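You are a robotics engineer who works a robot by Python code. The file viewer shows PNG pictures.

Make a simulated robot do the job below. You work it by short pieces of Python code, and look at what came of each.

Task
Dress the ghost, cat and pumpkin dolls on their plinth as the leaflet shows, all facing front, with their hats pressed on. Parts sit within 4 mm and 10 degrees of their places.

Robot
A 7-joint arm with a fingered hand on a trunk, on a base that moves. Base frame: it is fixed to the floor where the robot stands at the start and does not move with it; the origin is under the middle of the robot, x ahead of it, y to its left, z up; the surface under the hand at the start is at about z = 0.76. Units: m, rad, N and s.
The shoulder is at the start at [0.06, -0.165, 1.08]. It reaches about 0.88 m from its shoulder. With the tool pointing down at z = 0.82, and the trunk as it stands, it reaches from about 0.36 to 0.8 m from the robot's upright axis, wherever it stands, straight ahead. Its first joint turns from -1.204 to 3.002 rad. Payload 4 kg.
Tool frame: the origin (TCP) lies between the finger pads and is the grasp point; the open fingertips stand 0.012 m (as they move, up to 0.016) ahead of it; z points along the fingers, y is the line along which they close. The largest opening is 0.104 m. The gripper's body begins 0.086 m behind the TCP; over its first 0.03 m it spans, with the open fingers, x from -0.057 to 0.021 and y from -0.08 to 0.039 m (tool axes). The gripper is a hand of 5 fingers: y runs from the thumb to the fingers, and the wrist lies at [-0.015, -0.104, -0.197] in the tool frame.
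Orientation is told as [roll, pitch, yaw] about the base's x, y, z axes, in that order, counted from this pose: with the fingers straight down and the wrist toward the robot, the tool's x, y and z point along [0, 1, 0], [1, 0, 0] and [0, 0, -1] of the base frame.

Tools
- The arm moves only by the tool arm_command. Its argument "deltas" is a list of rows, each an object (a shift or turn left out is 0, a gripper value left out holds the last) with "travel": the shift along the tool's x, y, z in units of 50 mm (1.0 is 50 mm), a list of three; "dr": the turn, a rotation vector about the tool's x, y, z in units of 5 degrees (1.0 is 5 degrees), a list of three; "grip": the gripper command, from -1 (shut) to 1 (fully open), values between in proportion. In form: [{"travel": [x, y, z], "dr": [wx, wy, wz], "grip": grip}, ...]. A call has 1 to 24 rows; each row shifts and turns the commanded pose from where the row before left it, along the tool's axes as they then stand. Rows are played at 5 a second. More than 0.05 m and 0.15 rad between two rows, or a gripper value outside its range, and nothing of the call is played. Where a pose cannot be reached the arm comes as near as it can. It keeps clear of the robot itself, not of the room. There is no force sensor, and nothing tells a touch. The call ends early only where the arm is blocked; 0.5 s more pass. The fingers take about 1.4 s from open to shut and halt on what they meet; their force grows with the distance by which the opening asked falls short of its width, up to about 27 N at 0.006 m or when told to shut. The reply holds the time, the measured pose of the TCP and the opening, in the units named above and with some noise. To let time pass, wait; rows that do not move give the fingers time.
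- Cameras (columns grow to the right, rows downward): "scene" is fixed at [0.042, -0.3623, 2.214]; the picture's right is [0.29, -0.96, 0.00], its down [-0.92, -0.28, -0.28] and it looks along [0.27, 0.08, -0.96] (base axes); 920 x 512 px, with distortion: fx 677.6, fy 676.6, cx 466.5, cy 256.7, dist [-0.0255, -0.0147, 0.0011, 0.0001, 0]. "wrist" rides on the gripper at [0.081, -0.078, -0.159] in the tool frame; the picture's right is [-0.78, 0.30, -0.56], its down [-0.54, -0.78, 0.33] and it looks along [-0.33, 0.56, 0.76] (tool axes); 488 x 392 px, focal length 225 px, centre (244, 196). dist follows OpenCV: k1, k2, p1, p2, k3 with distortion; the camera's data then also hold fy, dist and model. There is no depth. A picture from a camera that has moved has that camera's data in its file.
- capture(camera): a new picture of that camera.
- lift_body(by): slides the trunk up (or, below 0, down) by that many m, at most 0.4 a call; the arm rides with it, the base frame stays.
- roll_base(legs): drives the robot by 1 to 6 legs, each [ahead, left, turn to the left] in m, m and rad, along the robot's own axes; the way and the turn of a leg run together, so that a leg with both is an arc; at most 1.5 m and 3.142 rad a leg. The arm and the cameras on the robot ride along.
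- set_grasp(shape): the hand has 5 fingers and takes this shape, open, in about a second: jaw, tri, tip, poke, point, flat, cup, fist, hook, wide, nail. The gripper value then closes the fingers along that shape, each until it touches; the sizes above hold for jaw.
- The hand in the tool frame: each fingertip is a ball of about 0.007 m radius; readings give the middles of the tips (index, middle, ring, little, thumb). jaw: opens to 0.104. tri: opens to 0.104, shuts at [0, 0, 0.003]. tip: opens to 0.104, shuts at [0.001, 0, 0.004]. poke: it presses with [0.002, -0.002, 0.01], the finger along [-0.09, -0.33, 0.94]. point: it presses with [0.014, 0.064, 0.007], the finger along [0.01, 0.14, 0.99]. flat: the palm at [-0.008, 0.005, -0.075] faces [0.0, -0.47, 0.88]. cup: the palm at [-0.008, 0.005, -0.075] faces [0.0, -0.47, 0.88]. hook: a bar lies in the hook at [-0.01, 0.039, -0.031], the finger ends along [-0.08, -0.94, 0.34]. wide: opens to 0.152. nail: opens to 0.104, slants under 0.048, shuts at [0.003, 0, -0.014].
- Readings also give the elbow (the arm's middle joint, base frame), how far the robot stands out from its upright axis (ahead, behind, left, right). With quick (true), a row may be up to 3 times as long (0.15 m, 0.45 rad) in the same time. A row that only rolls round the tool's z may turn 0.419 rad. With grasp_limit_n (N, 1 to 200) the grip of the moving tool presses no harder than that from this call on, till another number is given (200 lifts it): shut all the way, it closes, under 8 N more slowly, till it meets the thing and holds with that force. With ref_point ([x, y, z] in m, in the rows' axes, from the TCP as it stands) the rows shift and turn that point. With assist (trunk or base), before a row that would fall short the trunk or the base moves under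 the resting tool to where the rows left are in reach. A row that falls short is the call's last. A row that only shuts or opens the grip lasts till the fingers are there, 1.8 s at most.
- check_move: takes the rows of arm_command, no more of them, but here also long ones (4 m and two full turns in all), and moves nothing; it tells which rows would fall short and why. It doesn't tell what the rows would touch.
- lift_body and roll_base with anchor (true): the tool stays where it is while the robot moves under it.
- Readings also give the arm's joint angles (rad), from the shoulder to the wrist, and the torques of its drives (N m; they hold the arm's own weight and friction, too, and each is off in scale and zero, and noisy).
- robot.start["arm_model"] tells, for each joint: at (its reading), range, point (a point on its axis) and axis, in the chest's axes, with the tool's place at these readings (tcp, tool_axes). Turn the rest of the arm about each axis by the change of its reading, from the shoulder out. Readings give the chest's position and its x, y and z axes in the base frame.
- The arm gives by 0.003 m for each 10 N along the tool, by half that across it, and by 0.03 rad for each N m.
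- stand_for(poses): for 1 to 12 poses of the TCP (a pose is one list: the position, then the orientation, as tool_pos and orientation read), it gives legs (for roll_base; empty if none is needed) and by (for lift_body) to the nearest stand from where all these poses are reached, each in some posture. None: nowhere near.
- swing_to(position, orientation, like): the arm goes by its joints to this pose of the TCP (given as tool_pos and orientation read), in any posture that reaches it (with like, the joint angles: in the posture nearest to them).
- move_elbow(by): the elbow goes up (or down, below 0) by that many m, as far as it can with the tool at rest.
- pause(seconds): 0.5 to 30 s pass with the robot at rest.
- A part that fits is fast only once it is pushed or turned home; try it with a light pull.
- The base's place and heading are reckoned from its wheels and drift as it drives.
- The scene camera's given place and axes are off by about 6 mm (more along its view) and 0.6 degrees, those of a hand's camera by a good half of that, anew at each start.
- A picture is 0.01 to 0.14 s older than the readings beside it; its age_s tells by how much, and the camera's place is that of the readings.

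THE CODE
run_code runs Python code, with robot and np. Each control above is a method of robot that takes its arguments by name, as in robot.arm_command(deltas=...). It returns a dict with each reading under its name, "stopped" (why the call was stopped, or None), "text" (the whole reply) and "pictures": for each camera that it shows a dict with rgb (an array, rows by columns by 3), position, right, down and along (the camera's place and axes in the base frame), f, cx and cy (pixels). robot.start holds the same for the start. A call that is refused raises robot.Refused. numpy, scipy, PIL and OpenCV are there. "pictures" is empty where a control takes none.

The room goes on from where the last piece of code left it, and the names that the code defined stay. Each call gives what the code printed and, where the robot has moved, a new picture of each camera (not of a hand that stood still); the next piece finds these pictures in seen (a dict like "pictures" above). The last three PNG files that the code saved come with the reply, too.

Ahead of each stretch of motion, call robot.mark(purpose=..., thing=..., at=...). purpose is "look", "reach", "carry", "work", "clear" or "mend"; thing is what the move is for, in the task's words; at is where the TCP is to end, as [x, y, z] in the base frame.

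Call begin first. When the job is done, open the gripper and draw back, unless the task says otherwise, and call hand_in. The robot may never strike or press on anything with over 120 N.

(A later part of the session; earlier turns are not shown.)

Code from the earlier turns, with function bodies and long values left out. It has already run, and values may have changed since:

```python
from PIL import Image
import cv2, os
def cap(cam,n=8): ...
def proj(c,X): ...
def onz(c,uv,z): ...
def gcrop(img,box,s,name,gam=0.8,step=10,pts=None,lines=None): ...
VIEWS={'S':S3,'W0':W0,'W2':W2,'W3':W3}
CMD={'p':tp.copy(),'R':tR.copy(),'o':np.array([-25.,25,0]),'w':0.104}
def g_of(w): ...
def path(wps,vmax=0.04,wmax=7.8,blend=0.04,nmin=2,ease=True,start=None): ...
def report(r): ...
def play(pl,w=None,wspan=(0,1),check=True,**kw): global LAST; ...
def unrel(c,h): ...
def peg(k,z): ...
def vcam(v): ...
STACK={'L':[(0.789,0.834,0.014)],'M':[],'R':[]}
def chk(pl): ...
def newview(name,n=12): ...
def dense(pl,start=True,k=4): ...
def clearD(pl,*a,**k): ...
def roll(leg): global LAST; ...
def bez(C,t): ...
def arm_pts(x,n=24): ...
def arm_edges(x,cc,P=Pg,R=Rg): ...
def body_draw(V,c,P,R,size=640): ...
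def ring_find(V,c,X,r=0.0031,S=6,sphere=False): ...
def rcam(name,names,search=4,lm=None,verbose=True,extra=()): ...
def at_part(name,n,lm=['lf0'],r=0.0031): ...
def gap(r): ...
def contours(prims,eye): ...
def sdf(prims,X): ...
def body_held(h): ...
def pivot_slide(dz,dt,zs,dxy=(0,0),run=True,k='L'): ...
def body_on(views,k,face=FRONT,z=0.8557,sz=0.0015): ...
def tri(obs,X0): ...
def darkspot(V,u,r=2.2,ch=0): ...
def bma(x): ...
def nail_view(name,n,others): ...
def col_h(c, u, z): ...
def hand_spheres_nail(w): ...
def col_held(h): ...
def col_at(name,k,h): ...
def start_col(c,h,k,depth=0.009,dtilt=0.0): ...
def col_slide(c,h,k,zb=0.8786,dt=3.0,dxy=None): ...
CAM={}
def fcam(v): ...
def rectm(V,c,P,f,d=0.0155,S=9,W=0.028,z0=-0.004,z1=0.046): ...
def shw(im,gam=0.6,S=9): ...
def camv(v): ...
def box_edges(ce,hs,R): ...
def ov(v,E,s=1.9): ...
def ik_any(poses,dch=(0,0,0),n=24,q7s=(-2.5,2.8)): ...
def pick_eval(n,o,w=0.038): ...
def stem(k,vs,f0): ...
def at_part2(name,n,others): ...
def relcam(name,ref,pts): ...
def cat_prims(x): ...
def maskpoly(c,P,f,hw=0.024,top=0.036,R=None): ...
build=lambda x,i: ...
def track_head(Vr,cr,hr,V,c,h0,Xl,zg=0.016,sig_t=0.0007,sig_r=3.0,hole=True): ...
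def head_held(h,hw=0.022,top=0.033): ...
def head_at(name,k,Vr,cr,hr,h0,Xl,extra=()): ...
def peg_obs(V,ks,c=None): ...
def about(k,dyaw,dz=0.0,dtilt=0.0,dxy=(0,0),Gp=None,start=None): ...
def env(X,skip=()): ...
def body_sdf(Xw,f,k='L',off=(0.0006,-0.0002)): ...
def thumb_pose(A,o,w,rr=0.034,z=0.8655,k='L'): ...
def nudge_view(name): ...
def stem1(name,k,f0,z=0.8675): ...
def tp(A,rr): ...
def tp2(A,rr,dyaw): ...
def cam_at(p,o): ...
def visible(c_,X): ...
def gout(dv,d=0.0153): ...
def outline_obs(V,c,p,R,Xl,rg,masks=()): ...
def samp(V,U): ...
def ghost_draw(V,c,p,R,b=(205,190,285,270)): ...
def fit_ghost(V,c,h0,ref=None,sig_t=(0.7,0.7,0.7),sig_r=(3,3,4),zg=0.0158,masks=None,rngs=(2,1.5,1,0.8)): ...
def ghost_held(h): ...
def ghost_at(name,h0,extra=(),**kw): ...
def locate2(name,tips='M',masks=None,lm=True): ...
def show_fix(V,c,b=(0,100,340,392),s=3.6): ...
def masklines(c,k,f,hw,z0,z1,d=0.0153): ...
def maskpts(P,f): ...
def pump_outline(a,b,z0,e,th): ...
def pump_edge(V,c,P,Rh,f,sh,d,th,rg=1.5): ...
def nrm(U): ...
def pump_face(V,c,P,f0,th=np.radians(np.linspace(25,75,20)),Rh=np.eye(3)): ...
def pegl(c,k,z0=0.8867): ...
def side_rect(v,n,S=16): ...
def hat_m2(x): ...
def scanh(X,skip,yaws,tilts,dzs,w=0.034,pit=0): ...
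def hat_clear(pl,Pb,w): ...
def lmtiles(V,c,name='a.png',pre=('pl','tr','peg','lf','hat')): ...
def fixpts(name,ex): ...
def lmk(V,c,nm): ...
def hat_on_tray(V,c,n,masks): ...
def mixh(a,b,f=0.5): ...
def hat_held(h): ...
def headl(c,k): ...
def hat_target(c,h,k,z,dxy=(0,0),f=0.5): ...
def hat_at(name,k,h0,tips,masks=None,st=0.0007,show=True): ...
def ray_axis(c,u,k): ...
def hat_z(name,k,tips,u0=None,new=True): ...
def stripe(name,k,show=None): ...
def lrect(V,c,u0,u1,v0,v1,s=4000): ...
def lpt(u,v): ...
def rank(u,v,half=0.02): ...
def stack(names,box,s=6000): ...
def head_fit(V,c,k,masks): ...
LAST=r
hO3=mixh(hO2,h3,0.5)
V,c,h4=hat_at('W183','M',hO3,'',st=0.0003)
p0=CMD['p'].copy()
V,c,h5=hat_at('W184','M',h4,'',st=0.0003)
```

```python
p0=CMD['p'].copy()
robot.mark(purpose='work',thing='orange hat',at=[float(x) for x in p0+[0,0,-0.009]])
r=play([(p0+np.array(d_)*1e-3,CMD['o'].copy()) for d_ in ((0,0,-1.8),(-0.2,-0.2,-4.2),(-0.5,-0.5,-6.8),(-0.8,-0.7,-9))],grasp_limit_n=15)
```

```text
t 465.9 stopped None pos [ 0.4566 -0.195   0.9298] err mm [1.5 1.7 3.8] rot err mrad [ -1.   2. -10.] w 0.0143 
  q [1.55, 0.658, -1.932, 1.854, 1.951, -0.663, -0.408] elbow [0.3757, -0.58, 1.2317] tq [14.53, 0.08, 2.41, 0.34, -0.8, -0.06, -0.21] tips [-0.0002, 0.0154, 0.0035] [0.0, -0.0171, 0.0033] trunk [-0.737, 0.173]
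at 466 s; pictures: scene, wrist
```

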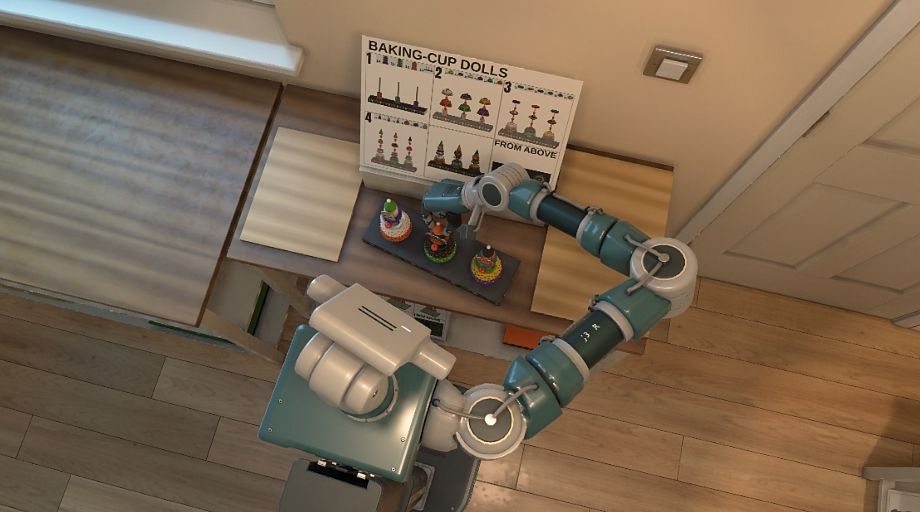

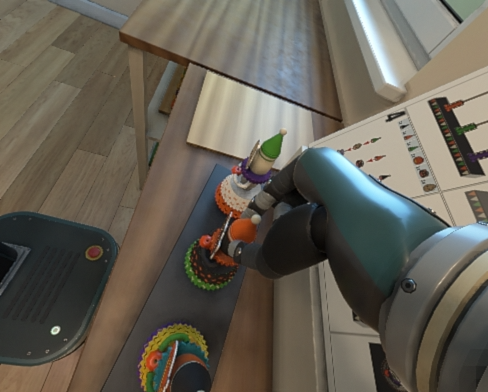

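```python
V,c=hat_z('W185','M',''); print(LAST['fingertips'])
gcrop(V['rgbf'],(205,195,285,275),8,'b.png',gam=0.6,step=0)
```

```text
edge pts 71 pts 6 [[-0.1, -0.2], [0.1, 0.1], [0.0, -0.0], [0.1, -0.1], [-0.1, 0.0], [-0.0, 0.0]] corr [-0.2  0.9 -1.3 -0.  -3.3 -3.5] tool-cmd [-0.2  1.1  2.4]
W185 pompom px [255.63 218.54] bottom above head 3.49 miss 0.66 tool [ 454.9 -195.6  928.3]
[[-0.0002, 0.0154, 0.0035], [-0.0078, -0.0029, -0.0583], [-0.026, -0.0037, -0.0658], [-0.0369, -0.0041, -0.07], [0.0, -0.0171, 0.0033]]
at 466 s; pictures: b.png
```

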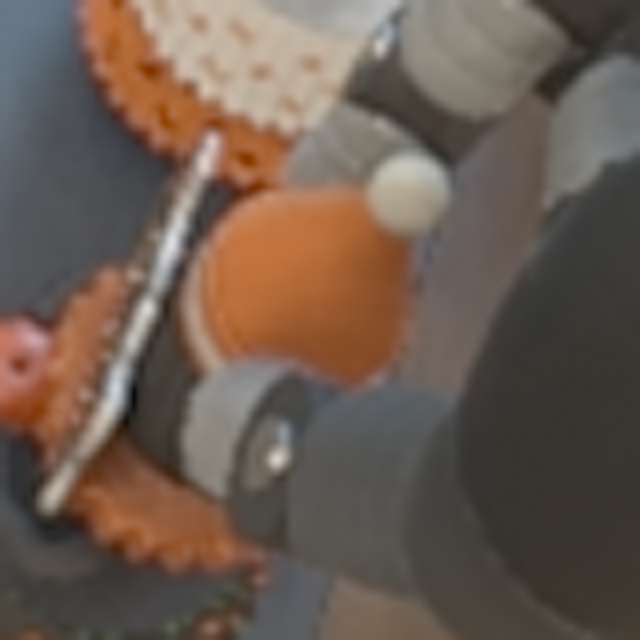

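```python
p0=CMD['p'].copy()
robot.mark(purpose='work',thing='orange hat',at=[float(x) for x in p0+[0,0,0.0125]])
r=play([(p0+[0.0006,0.0005,z],CMD['o'].copy()) for z in (0.003,0.0062)],grasp_limit_n=8)
V1=newview('W186')
p1=CMD['p'].copy()
r=play([(p1+[0,0,z],CMD['o'].copy()) for z in (0.0005,0.002,0.004,0.0062)],grasp_limit_n=2.5)
```

```text
t 466.8 stopped None pos [ 0.4559 -0.1937  0.9298] err mm [ 0.2  2.5 -2.4] rot err mrad [ -4.   2. -10.] w 0.0138 
  q [1.553, 0.661, -1.93, 1.859, 1.95, -0.668, -0.401] elbow [0.3751, -0.5798, 1.2306] tq [18.3, 0.29, 6.19, 0.94, 0.16, 0.35, -0.1] tips [0.0012, 0.0153, 0.0057] [0.0, -0.0171, 0.0033] trunk [-0.737, 0.173]
t 468.1 stopped None pos [ 0.4571 -0.1937  0.9359] err mm [ 1.4  2.5 -2.5] rot err mrad [ -6.   1. -10.] w 0.0155 
  q [1.562, 0.661, -1.925, 1.862, 1.951, -0.675, -0.394] elbow [0.3777, -0.5797, 1.2331] tq [19.85, -0.45, 7.6, 1.66, 0.54, 0.66, 0.05] tips [0.001, 0.0148, 0.0046] [0.0, -0.0179, 0.0031] trunk [-0.737, 0.173]
at 468 s; pictures: scene, wrist
```

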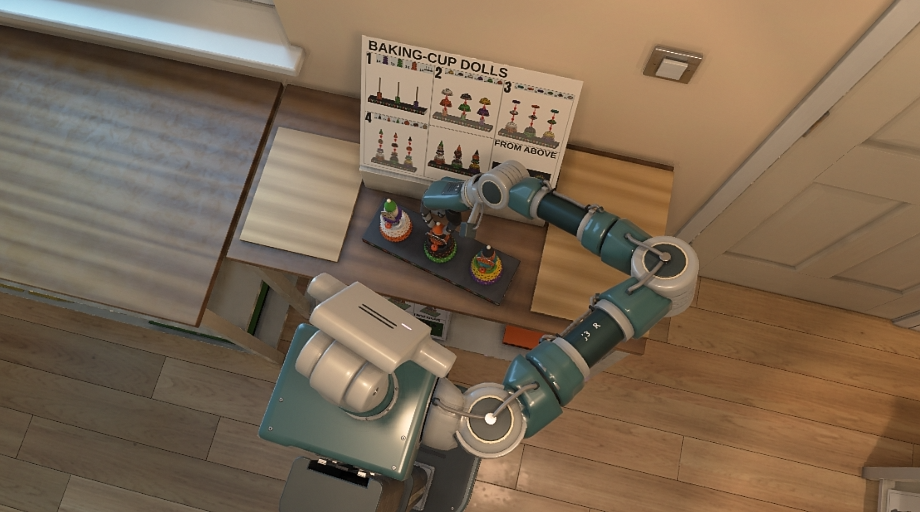

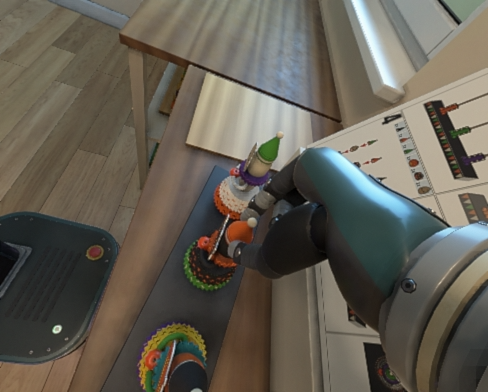

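```python
hat_z('W186','M','',new=False); V,c=hat_z('W187','M','')
Image.fromarray(np.hstack([gcrop(VIEWS[n]['rgbf'],(210,200,275,265),8,None,gam=0.6,step=10) for n in ('W185','W186','W187')])).save('b.png')
```

```text
edge pts 65 pts 6 [[-0.1, -0.1], [0.1, 0.1], [0.1, -0.0], [0.1, -0.1], [-0.1, 0.0], [-0.0, 0.0]] corr [ 0.6 -0.2 -1.   1.3 -1.4 -2.8] tool-cmd [-0.1  0.4 -9.3]
W186 pompom px [254.99 219.13] bottom above head 3.54 miss -0.1 tool [ 455.6 -195.8  929.1]
edge pts 72 pts 5 [[-0.1, -0.2], [0.1, 0.1], [0.1, -0.0], [0.0, -0.0], [-0.2, 0.0]] corr [-0.4 -0.6 -0.2 -0.6 -6.  -4.2] tool-cmd [-0.1  1.4 -4.7]
W187 pompom px [251.68 221.88] bottom above head 2.99 miss 0.84 tool [ 455.6 -194.8  933.7]
at 468 s; pictures: b.png
```

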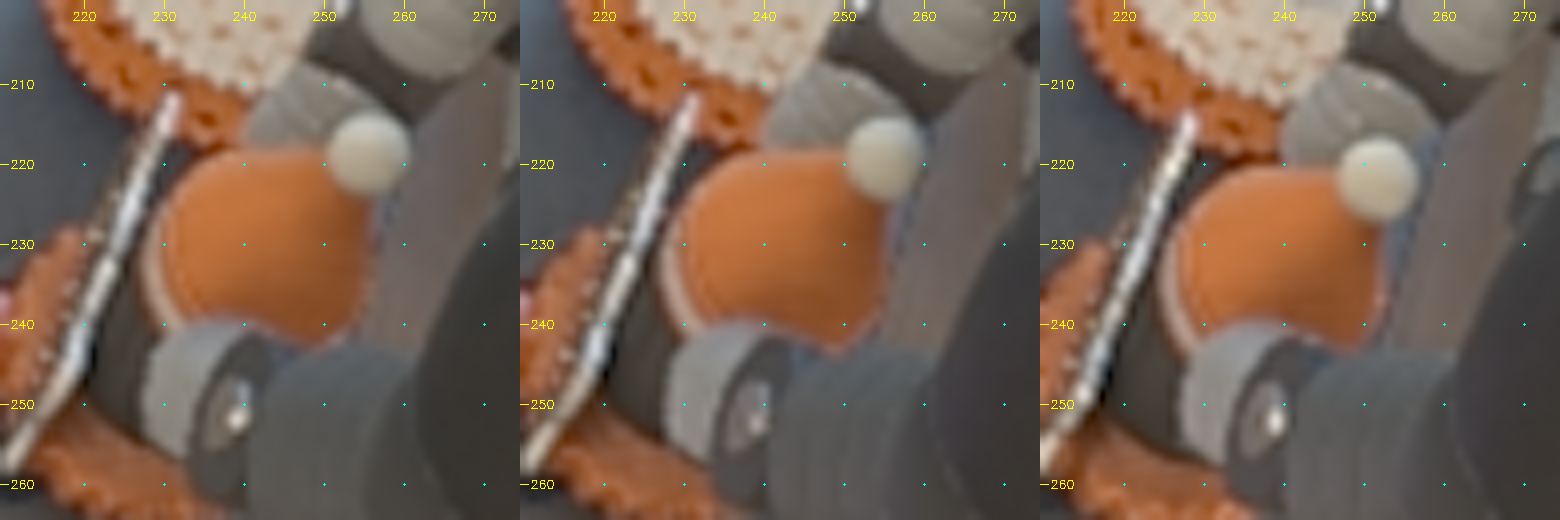

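```python
STACK['M']+=[(0.916,0.928,0.0118),(0.928,0.940,0.0105),(0.940,0.9602,0.0065)]
p0=CMD['p'].copy(); o0=CMD['o'].copy(); pE=np.array([0.455,-0.43,0.985]); oE=np.array([80.,-8,0])
pl=path([(p0+[0.003,0,0.066],o0),((0.46,-0.32,1.005),(80,3,0)),(pE,oE)],vmax=0.04,blend=0.03)
for p,o in pl: print(p.round(3),o.round(1))
clearD(pl,0.036,thr=0.035); print(hat_clear(dense(pl)[:16],peg('M',0.9184+0.005),0.036)); assert chk(pl)
robot.mark(purpose='clear',thing='orange hat',at=[float(x) for x in pE])
r=robot.arm_command(deltas=[{'grip':g_of(0.036)}],grasp_limit_n=6); LAST=r; CMD['w']=0.036; report(r)
r=play(pl,w=0.06,wspan=(0.6,1.0))
```

```text
[ 0.457 -0.196  0.957] [80.3 14.4  0.1]
[ 0.458 -0.201  0.994] [80.3 13.9  0.1]
[ 0.459 -0.236  1.005] [80.2 10.7  0.1]
[ 0.46  -0.274  1.005] [80.1  7.2  0. ]
[ 0.46  -0.312  1.004] [80.   3.7  0. ]
[ 0.459 -0.35   1.   ] [80.  0.  0.]
[ 0.457 -0.387  0.993] [80.  -3.7  0. ]
[ 0.456 -0.417  0.987] [80.  -6.7  0. ]
[ 0.455 -0.43   0.985] [80. -8.  0.]
clearance mm: [(3, 'dollM', 'curl', 0), (13, 'maskM', 'ttip', 0), (15, 'pegM', 'ttip', 0)]
[(4.9, 'ttip'), (5.8, 'curl'), (7.2, 'itip'), (15.9, 'thumb')]
9 rows: every row is in reach
t 469.8 stopped None pos [ 0.4563 -0.1936  0.9336] err mm [ 0.6  2.6 -4.8] rot err mrad [ -5.   2. -10.] w 0.0337 
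  q [1.56, 0.661, -1.925, 1.862, 1.953, -0.677, -0.396] elbow [0.3777, -0.5797, 1.2331] tq [19.94, -0.37, 7.54, 1.45, 0.5, 0.83, 0.0] tips [0.0015, 0.0257, 0.0057] [-0.0001, -0.026, 0.003] trunk [-0.737, 0.173]
t 472.1 stopped None pos [ 0.4564 -0.4286  0.9832] err mm [ 1.4  1.4 -1.8] rot err mrad [-7.  8. -7.] w 0.0592 
  q [1.648, 1.391, -1.861, 2.11, 1.866, -0.831, -0.902] elbow [0.1753, -0.7171, 1.244] tq [11.09, -0.62, 7.17, 1.03, 0.45, 0.76, 0.01] tips [-0.0004, 0.0371, 0.0038] [0.0, -0.0366, 0.003] trunk [-0.737, 0.173]
at 472 s; pictures: scene, wrist
```

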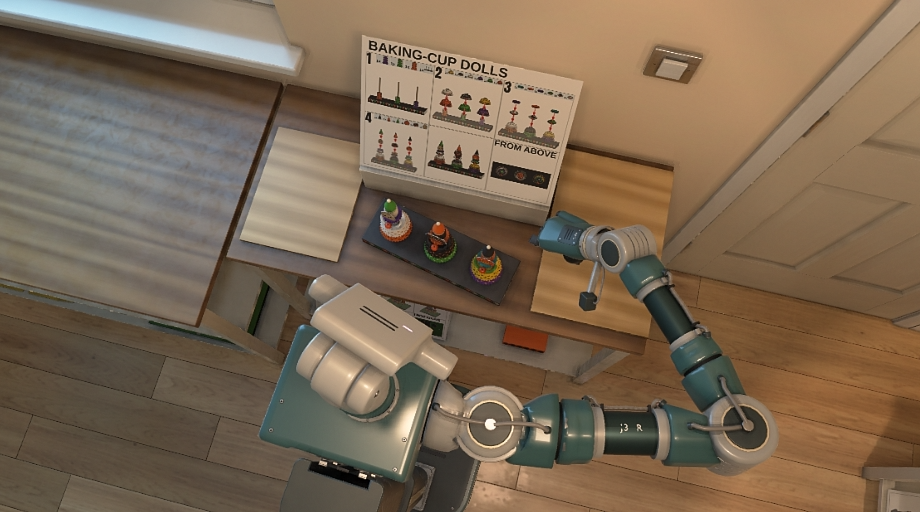

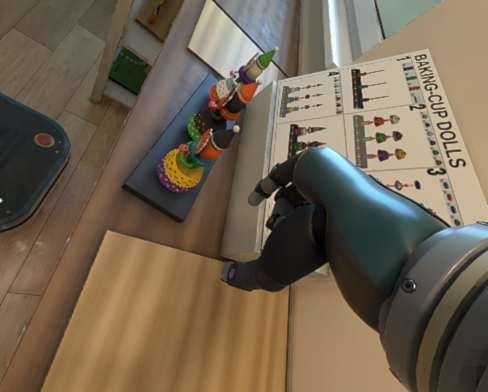

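```python
V=newview('W188',16); S=cap('scene',16); VIEWS['S188']=S
c=locate3('W188',tips='')
for k in 'LMR':
    u=ring_find(V,c,peg(k,0.9563),0.0039,3,True); z,e=ray_axis(c,u,k); print(k,u.round(1),'gap',round((z-0.03786-0.916)*1e3,2),'miss',round(e*1e3,2))
Image.fromarray(cv2.resize(V['rgb'],None,fx=2,fy=2,interpolation=cv2.INTER_CUBIC)).save('a.png')
U=proj(c,np.array([peg(k,z) for k in 'LMR' for z in (0.78,0.96)])); b=(int(U[:,0].min()-40),max(0,int(U[:,1].min()-20)),int(U[:,0].max()+25),int(U[:,1].max()+35)); print(b)
gcrop(V['rgbf'],b,6,'b.png',gam=0.7,step=0)
gcrop(S['rgbf'],(355,185,525,310),8,'c.png',gam=0.7,step=0)
```

```text
edge pts 128 pts 22 [[-0.1, 0.0], [-0.2, 0.1], [0.0, -0.0], [-0.0, 0.0], [0.1, -0.1], [0.1, -0.0], [0.1, 0.0], [0.2, -0.2], [-0.1, 0.0], [-0.0, 0.0], [-0.1, -0.0], [0.0, 0.0], [0.0, -0.1], [-0.0, 0.0], [-0.1, -0.1], [0.0, 0.1], [0.1, -0.0], [-0.0, -0.0], [-0.0, 0.0], [0.0, -0.1], [0.0, -0.0], [-0.0, 0.0]] corr [-1.3 -0.  -0.9  1.5 -1.4 -3.5] tool-cmd [-1.3  0.4 -2.3]
L [272.1  52.2] gap -5.86 miss -0.27
M [257.4  79.6] gap 1.42 miss 3.55
R [236.  128.3] gap 2.99 miss 0.39
(132, 27, 302, 211)
at 472 s; pictures: a.png, b.png, c.png
```

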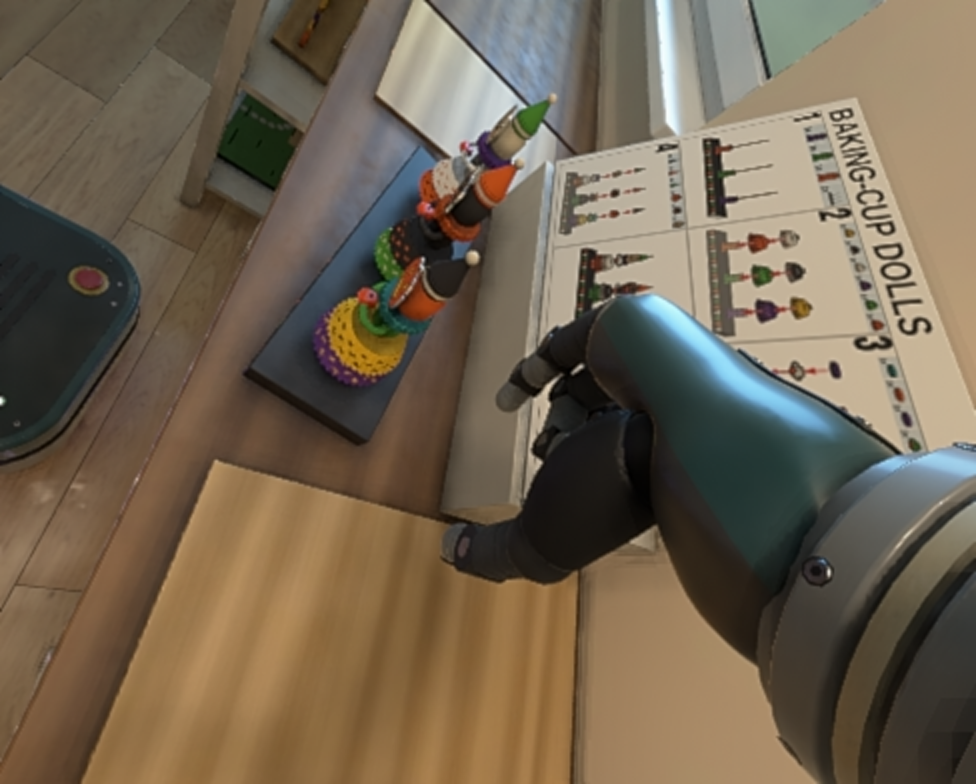

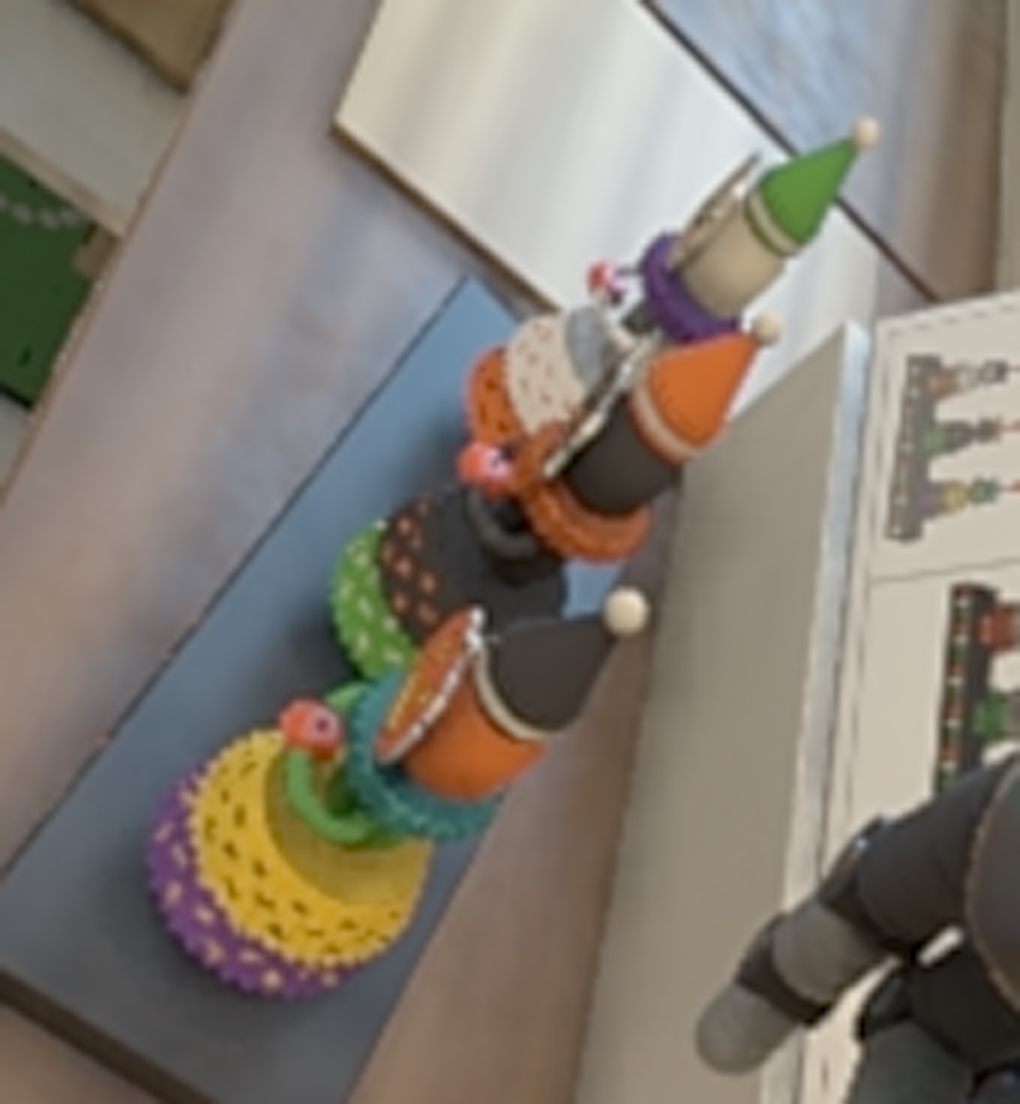

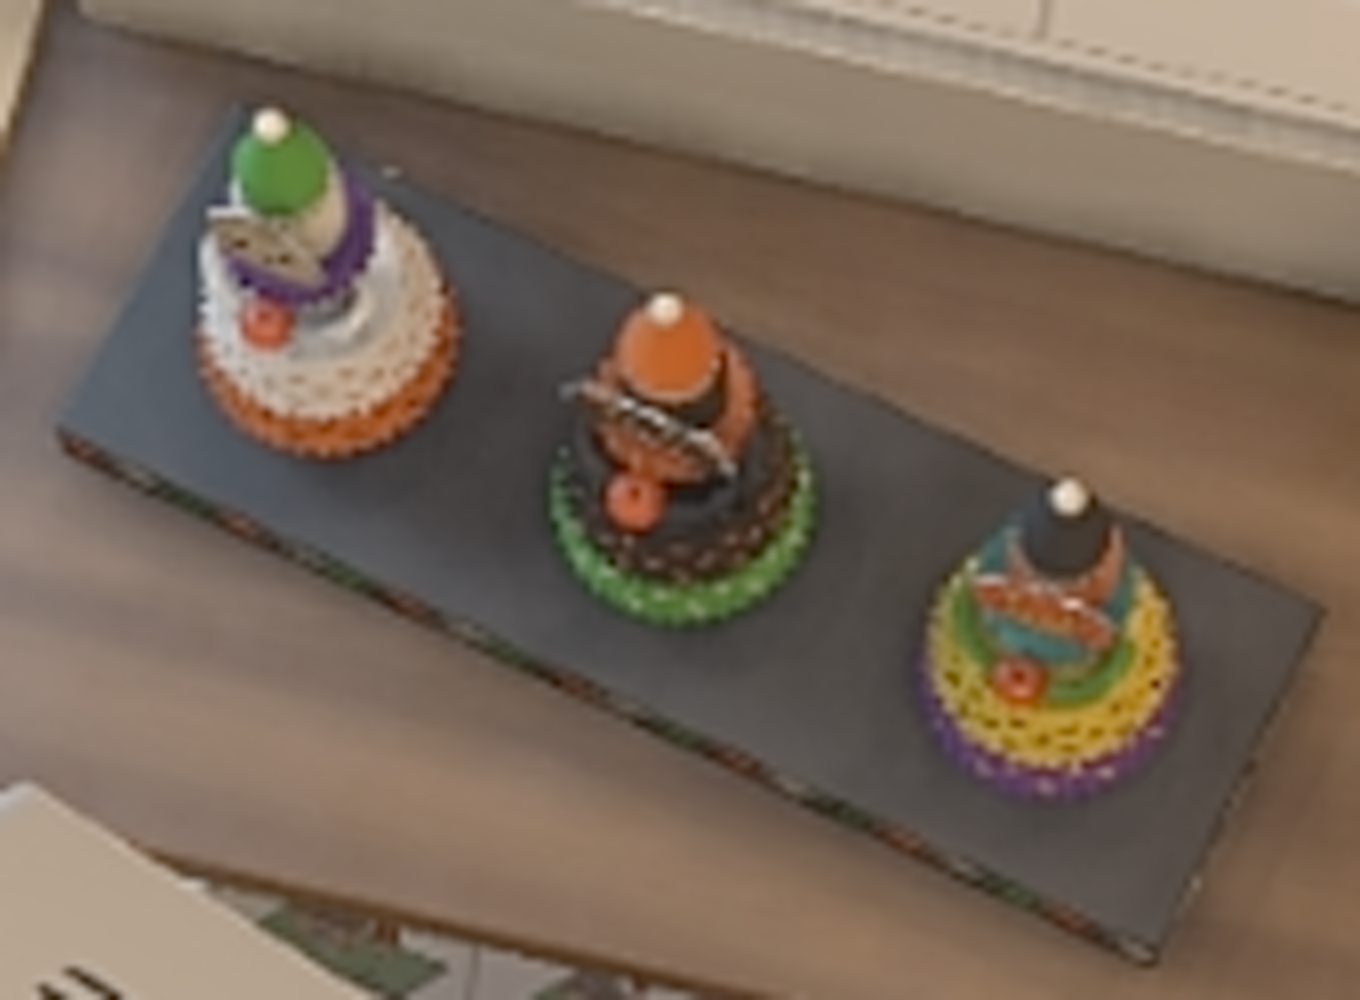

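```python
for k,u0 in zip('LMR',((275.9,48.4),(259.25,81.25),(235.9,128.1))):
    u=ring_find(V,c,onz(c,np.array(u0),0.9563),0.0039,0.5,True); z,e=ray_axis(c,u,k); z0,e0=ray_axis(c,np.array(u0),k); print(k,u.round(1),'gap',round((z-0.03786-0.916)*1e3,2),round((z0-0.03786-0.916)*1e3,2),'miss',round(e*1e3,2))
Image.fromarray(np.hstack([stripe('W188',k) for k in 'LMR'])).save('a.png')
L=[]
for k,hw,top in (('L',0.017,0.042),('M',0.0225,0.033),('R',0.0205,0.032)): L.append(masklines(c,k,170.3,hw,0.001,top,d=0.015))
gcrop(V['rgbf'],(170,35,290,175),8,'b.png',gam=0.7,step=0,lines=L)
Image.fromarray(np.hstack([gcrop(VIEWS[n]['rgbf'],(415,212,465,268),12,None,gam=0.7,step=0) for n in ('S177','S188')])).save('c.png')
```

```text
L [275.9  48.6] gap 2.86 3.04 miss -0.24
M [258.2  82. ] gap 0.24 2.28 miss 0.54
R [236.  128.3] gap 3.0 3.05 miss 0.42
W188 stripe centre above head 3.31
W188 stripe centre above head 6.63
W188 stripe centre above head 7.01
at 472 s; pictures: a.png, b.png, c.png
```

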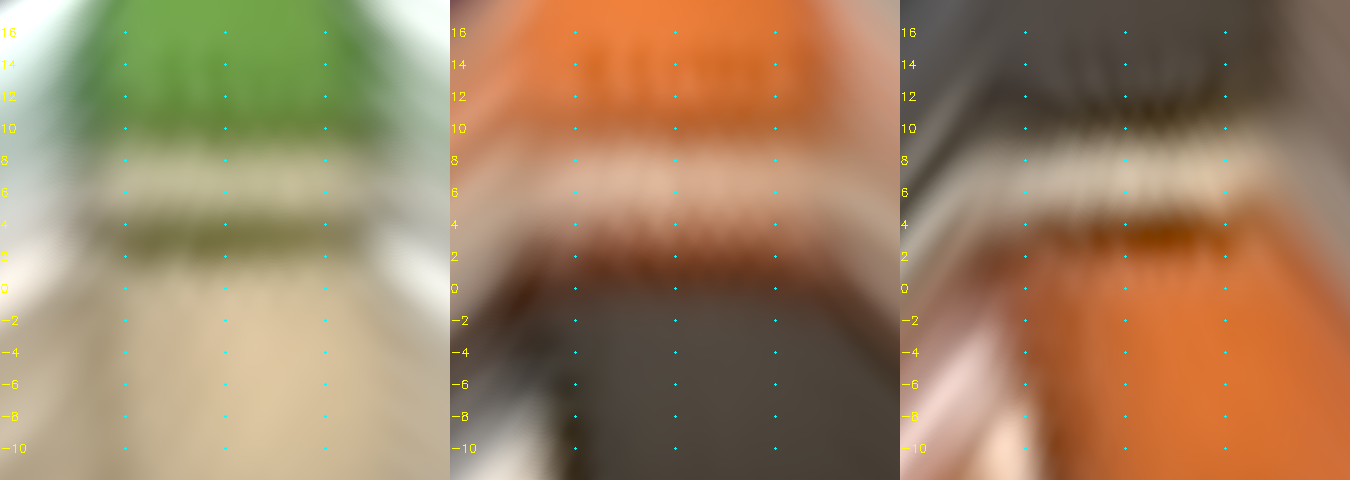

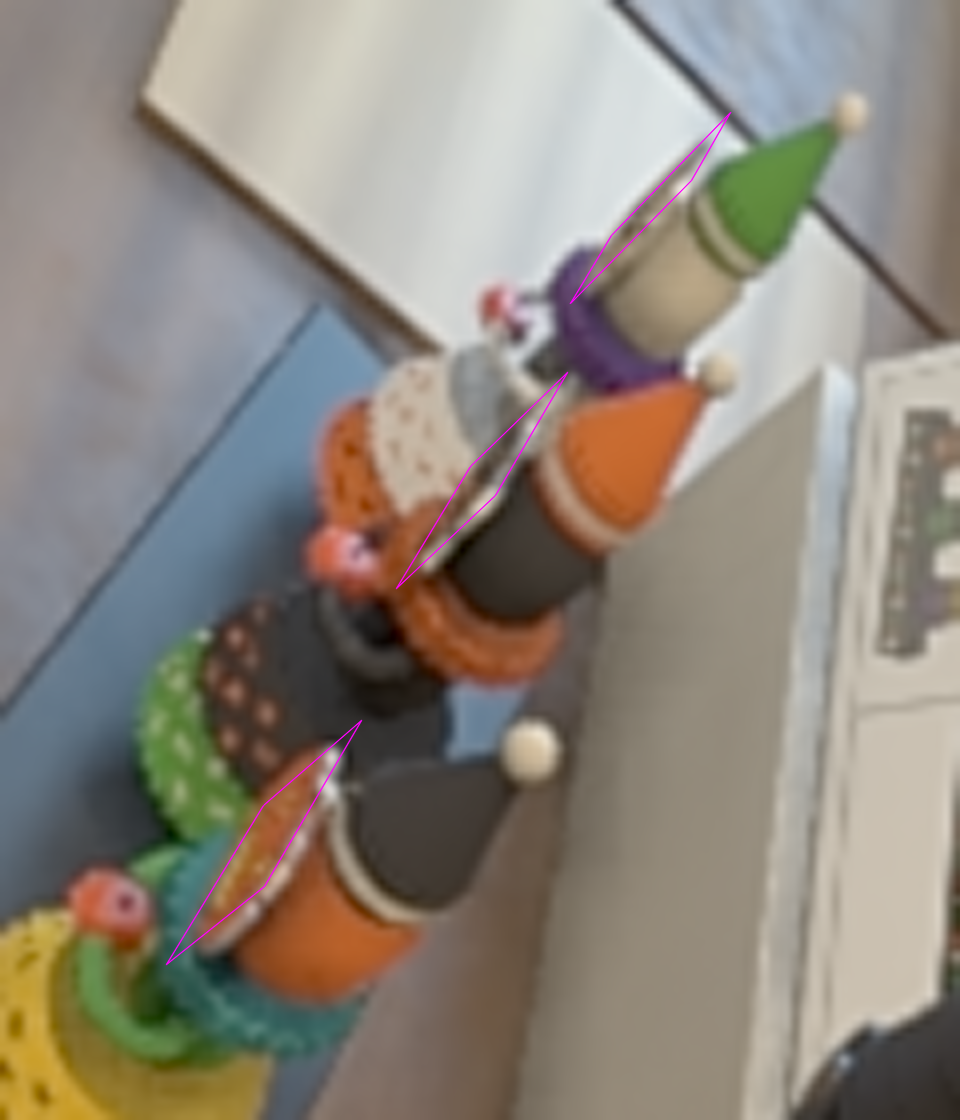

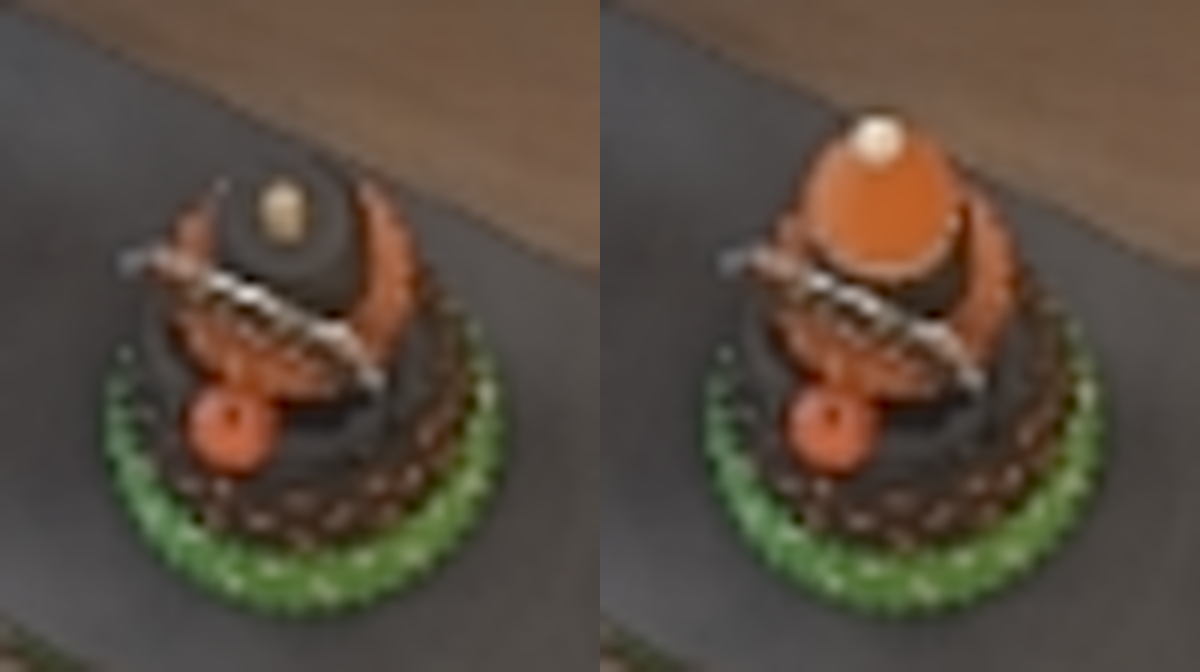

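```python
for k,vs in (('L',['W171','W172','W176','W187']),('M',['W171','W181','W187','W188']),('R',['W157','W181','W187','W188'])):
    for v in vs:
        try: print(v,end=' '); stem1(v,k,170)
        except Exception as e: print(e)
    try: stem(k,vs,170)
    except Exception as e: print(e)
# legs, from the low views at the green hat
ims=[]
for v in ('W166','W169'):
    cc=CAM.get(v) or vcam(v); u=proj(cc,peg('R',0.80)); x0,y0=int(u[0]-40),max(0,int(u[1]-45)); ims.append(gcrop(VIEWS[v]['rgbf'],(x0,y0,x0+80,y0+80),8,None,gam=0.5,step=0))
Image.fromarray(np.hstack(ims)).save('a.png')
S0=robot.start['pictures']['scene']['rgb']; Image.fromarray(np.vstack([S0,S['rgb']])).save('b.png')
```

```text
W171 L stem px [206.7 245.9] [-17.9   3.5   0. ] dir 169.1
W172 L stem px [209.5 244.8] [-17.6   3.5   0. ] dir 168.8
W176 L stem px [210.  243.7] [-18.4   3.3   0. ] dir 169.7
W187 L stem px [235.9 170.8] [-20.4   4.    0. ] dir 168.9
L stem [-18.56   3.44  13.23] dir 169.5 1.23
W171 M stem px [157.5 354.4] [-20.2   4.7   0. ] dir 166.9
W181 M stem px [205.6 245.7] [-20.7   5.    0. ] dir 166.4
W187 M stem px [205.4 241.7] [-20.7   5.4   0. ] dir 165.4
W188 M stem px [216.2 102.1] [-18.5  10.9   0. ] dir 149.5
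M stem [-20.68   4.77  16.24] dir 167.0 0.78
W157 R stem px [208.2 245.6] [-18.4   3.3   0. ] dir 169.9
W181 R stem px [160.3 359.6] [-18.6   3.9   0. ] dir 168.2
W187 R stem px [155.8 359.9] [-20.5   5.1   0. ] dir 166.2
W188 R stem px [185.3 147.3] [-22.    3.7   0. ] dir 170.4
R stem [-19.93   4.37  11.  ] dir 167.6 1.19
at 472 s; pictures: a.png, b.png
```

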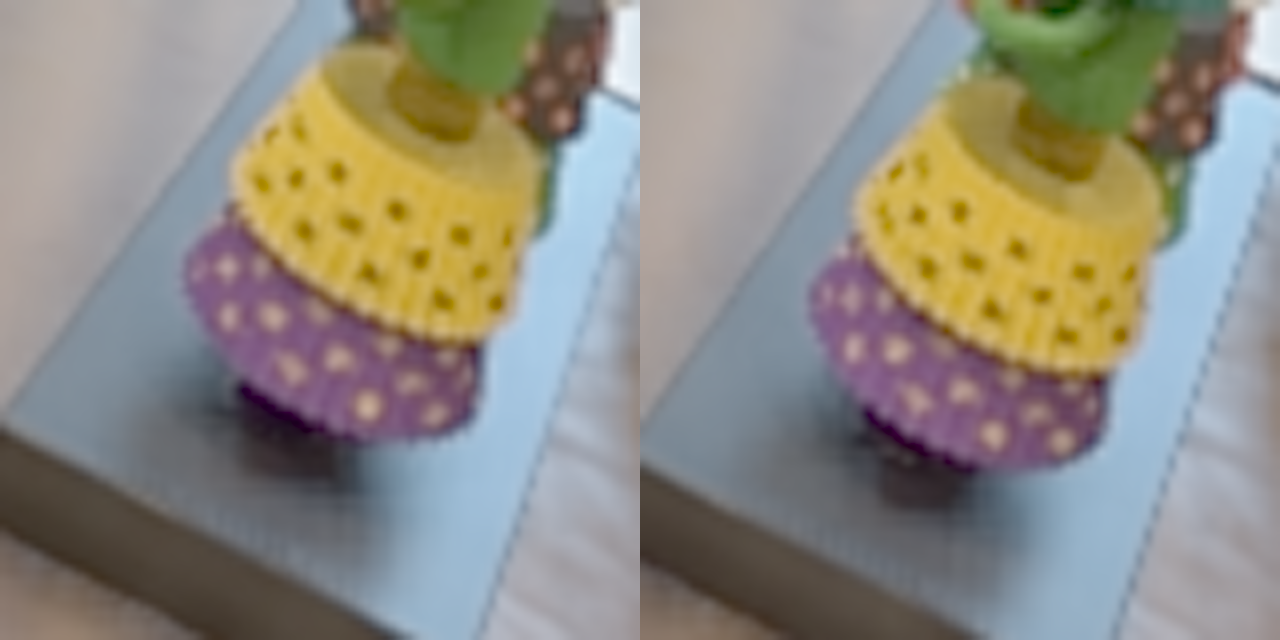

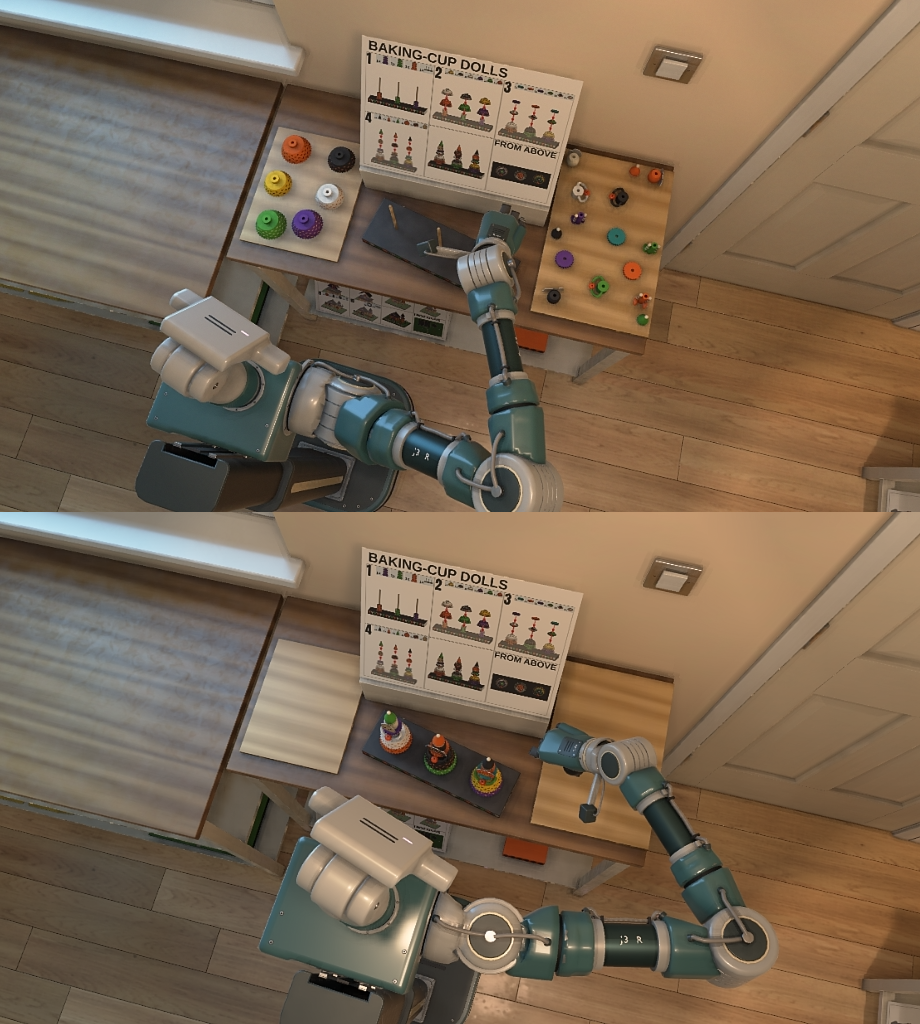

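Request:
hand_in()

```text
Handed in.
```

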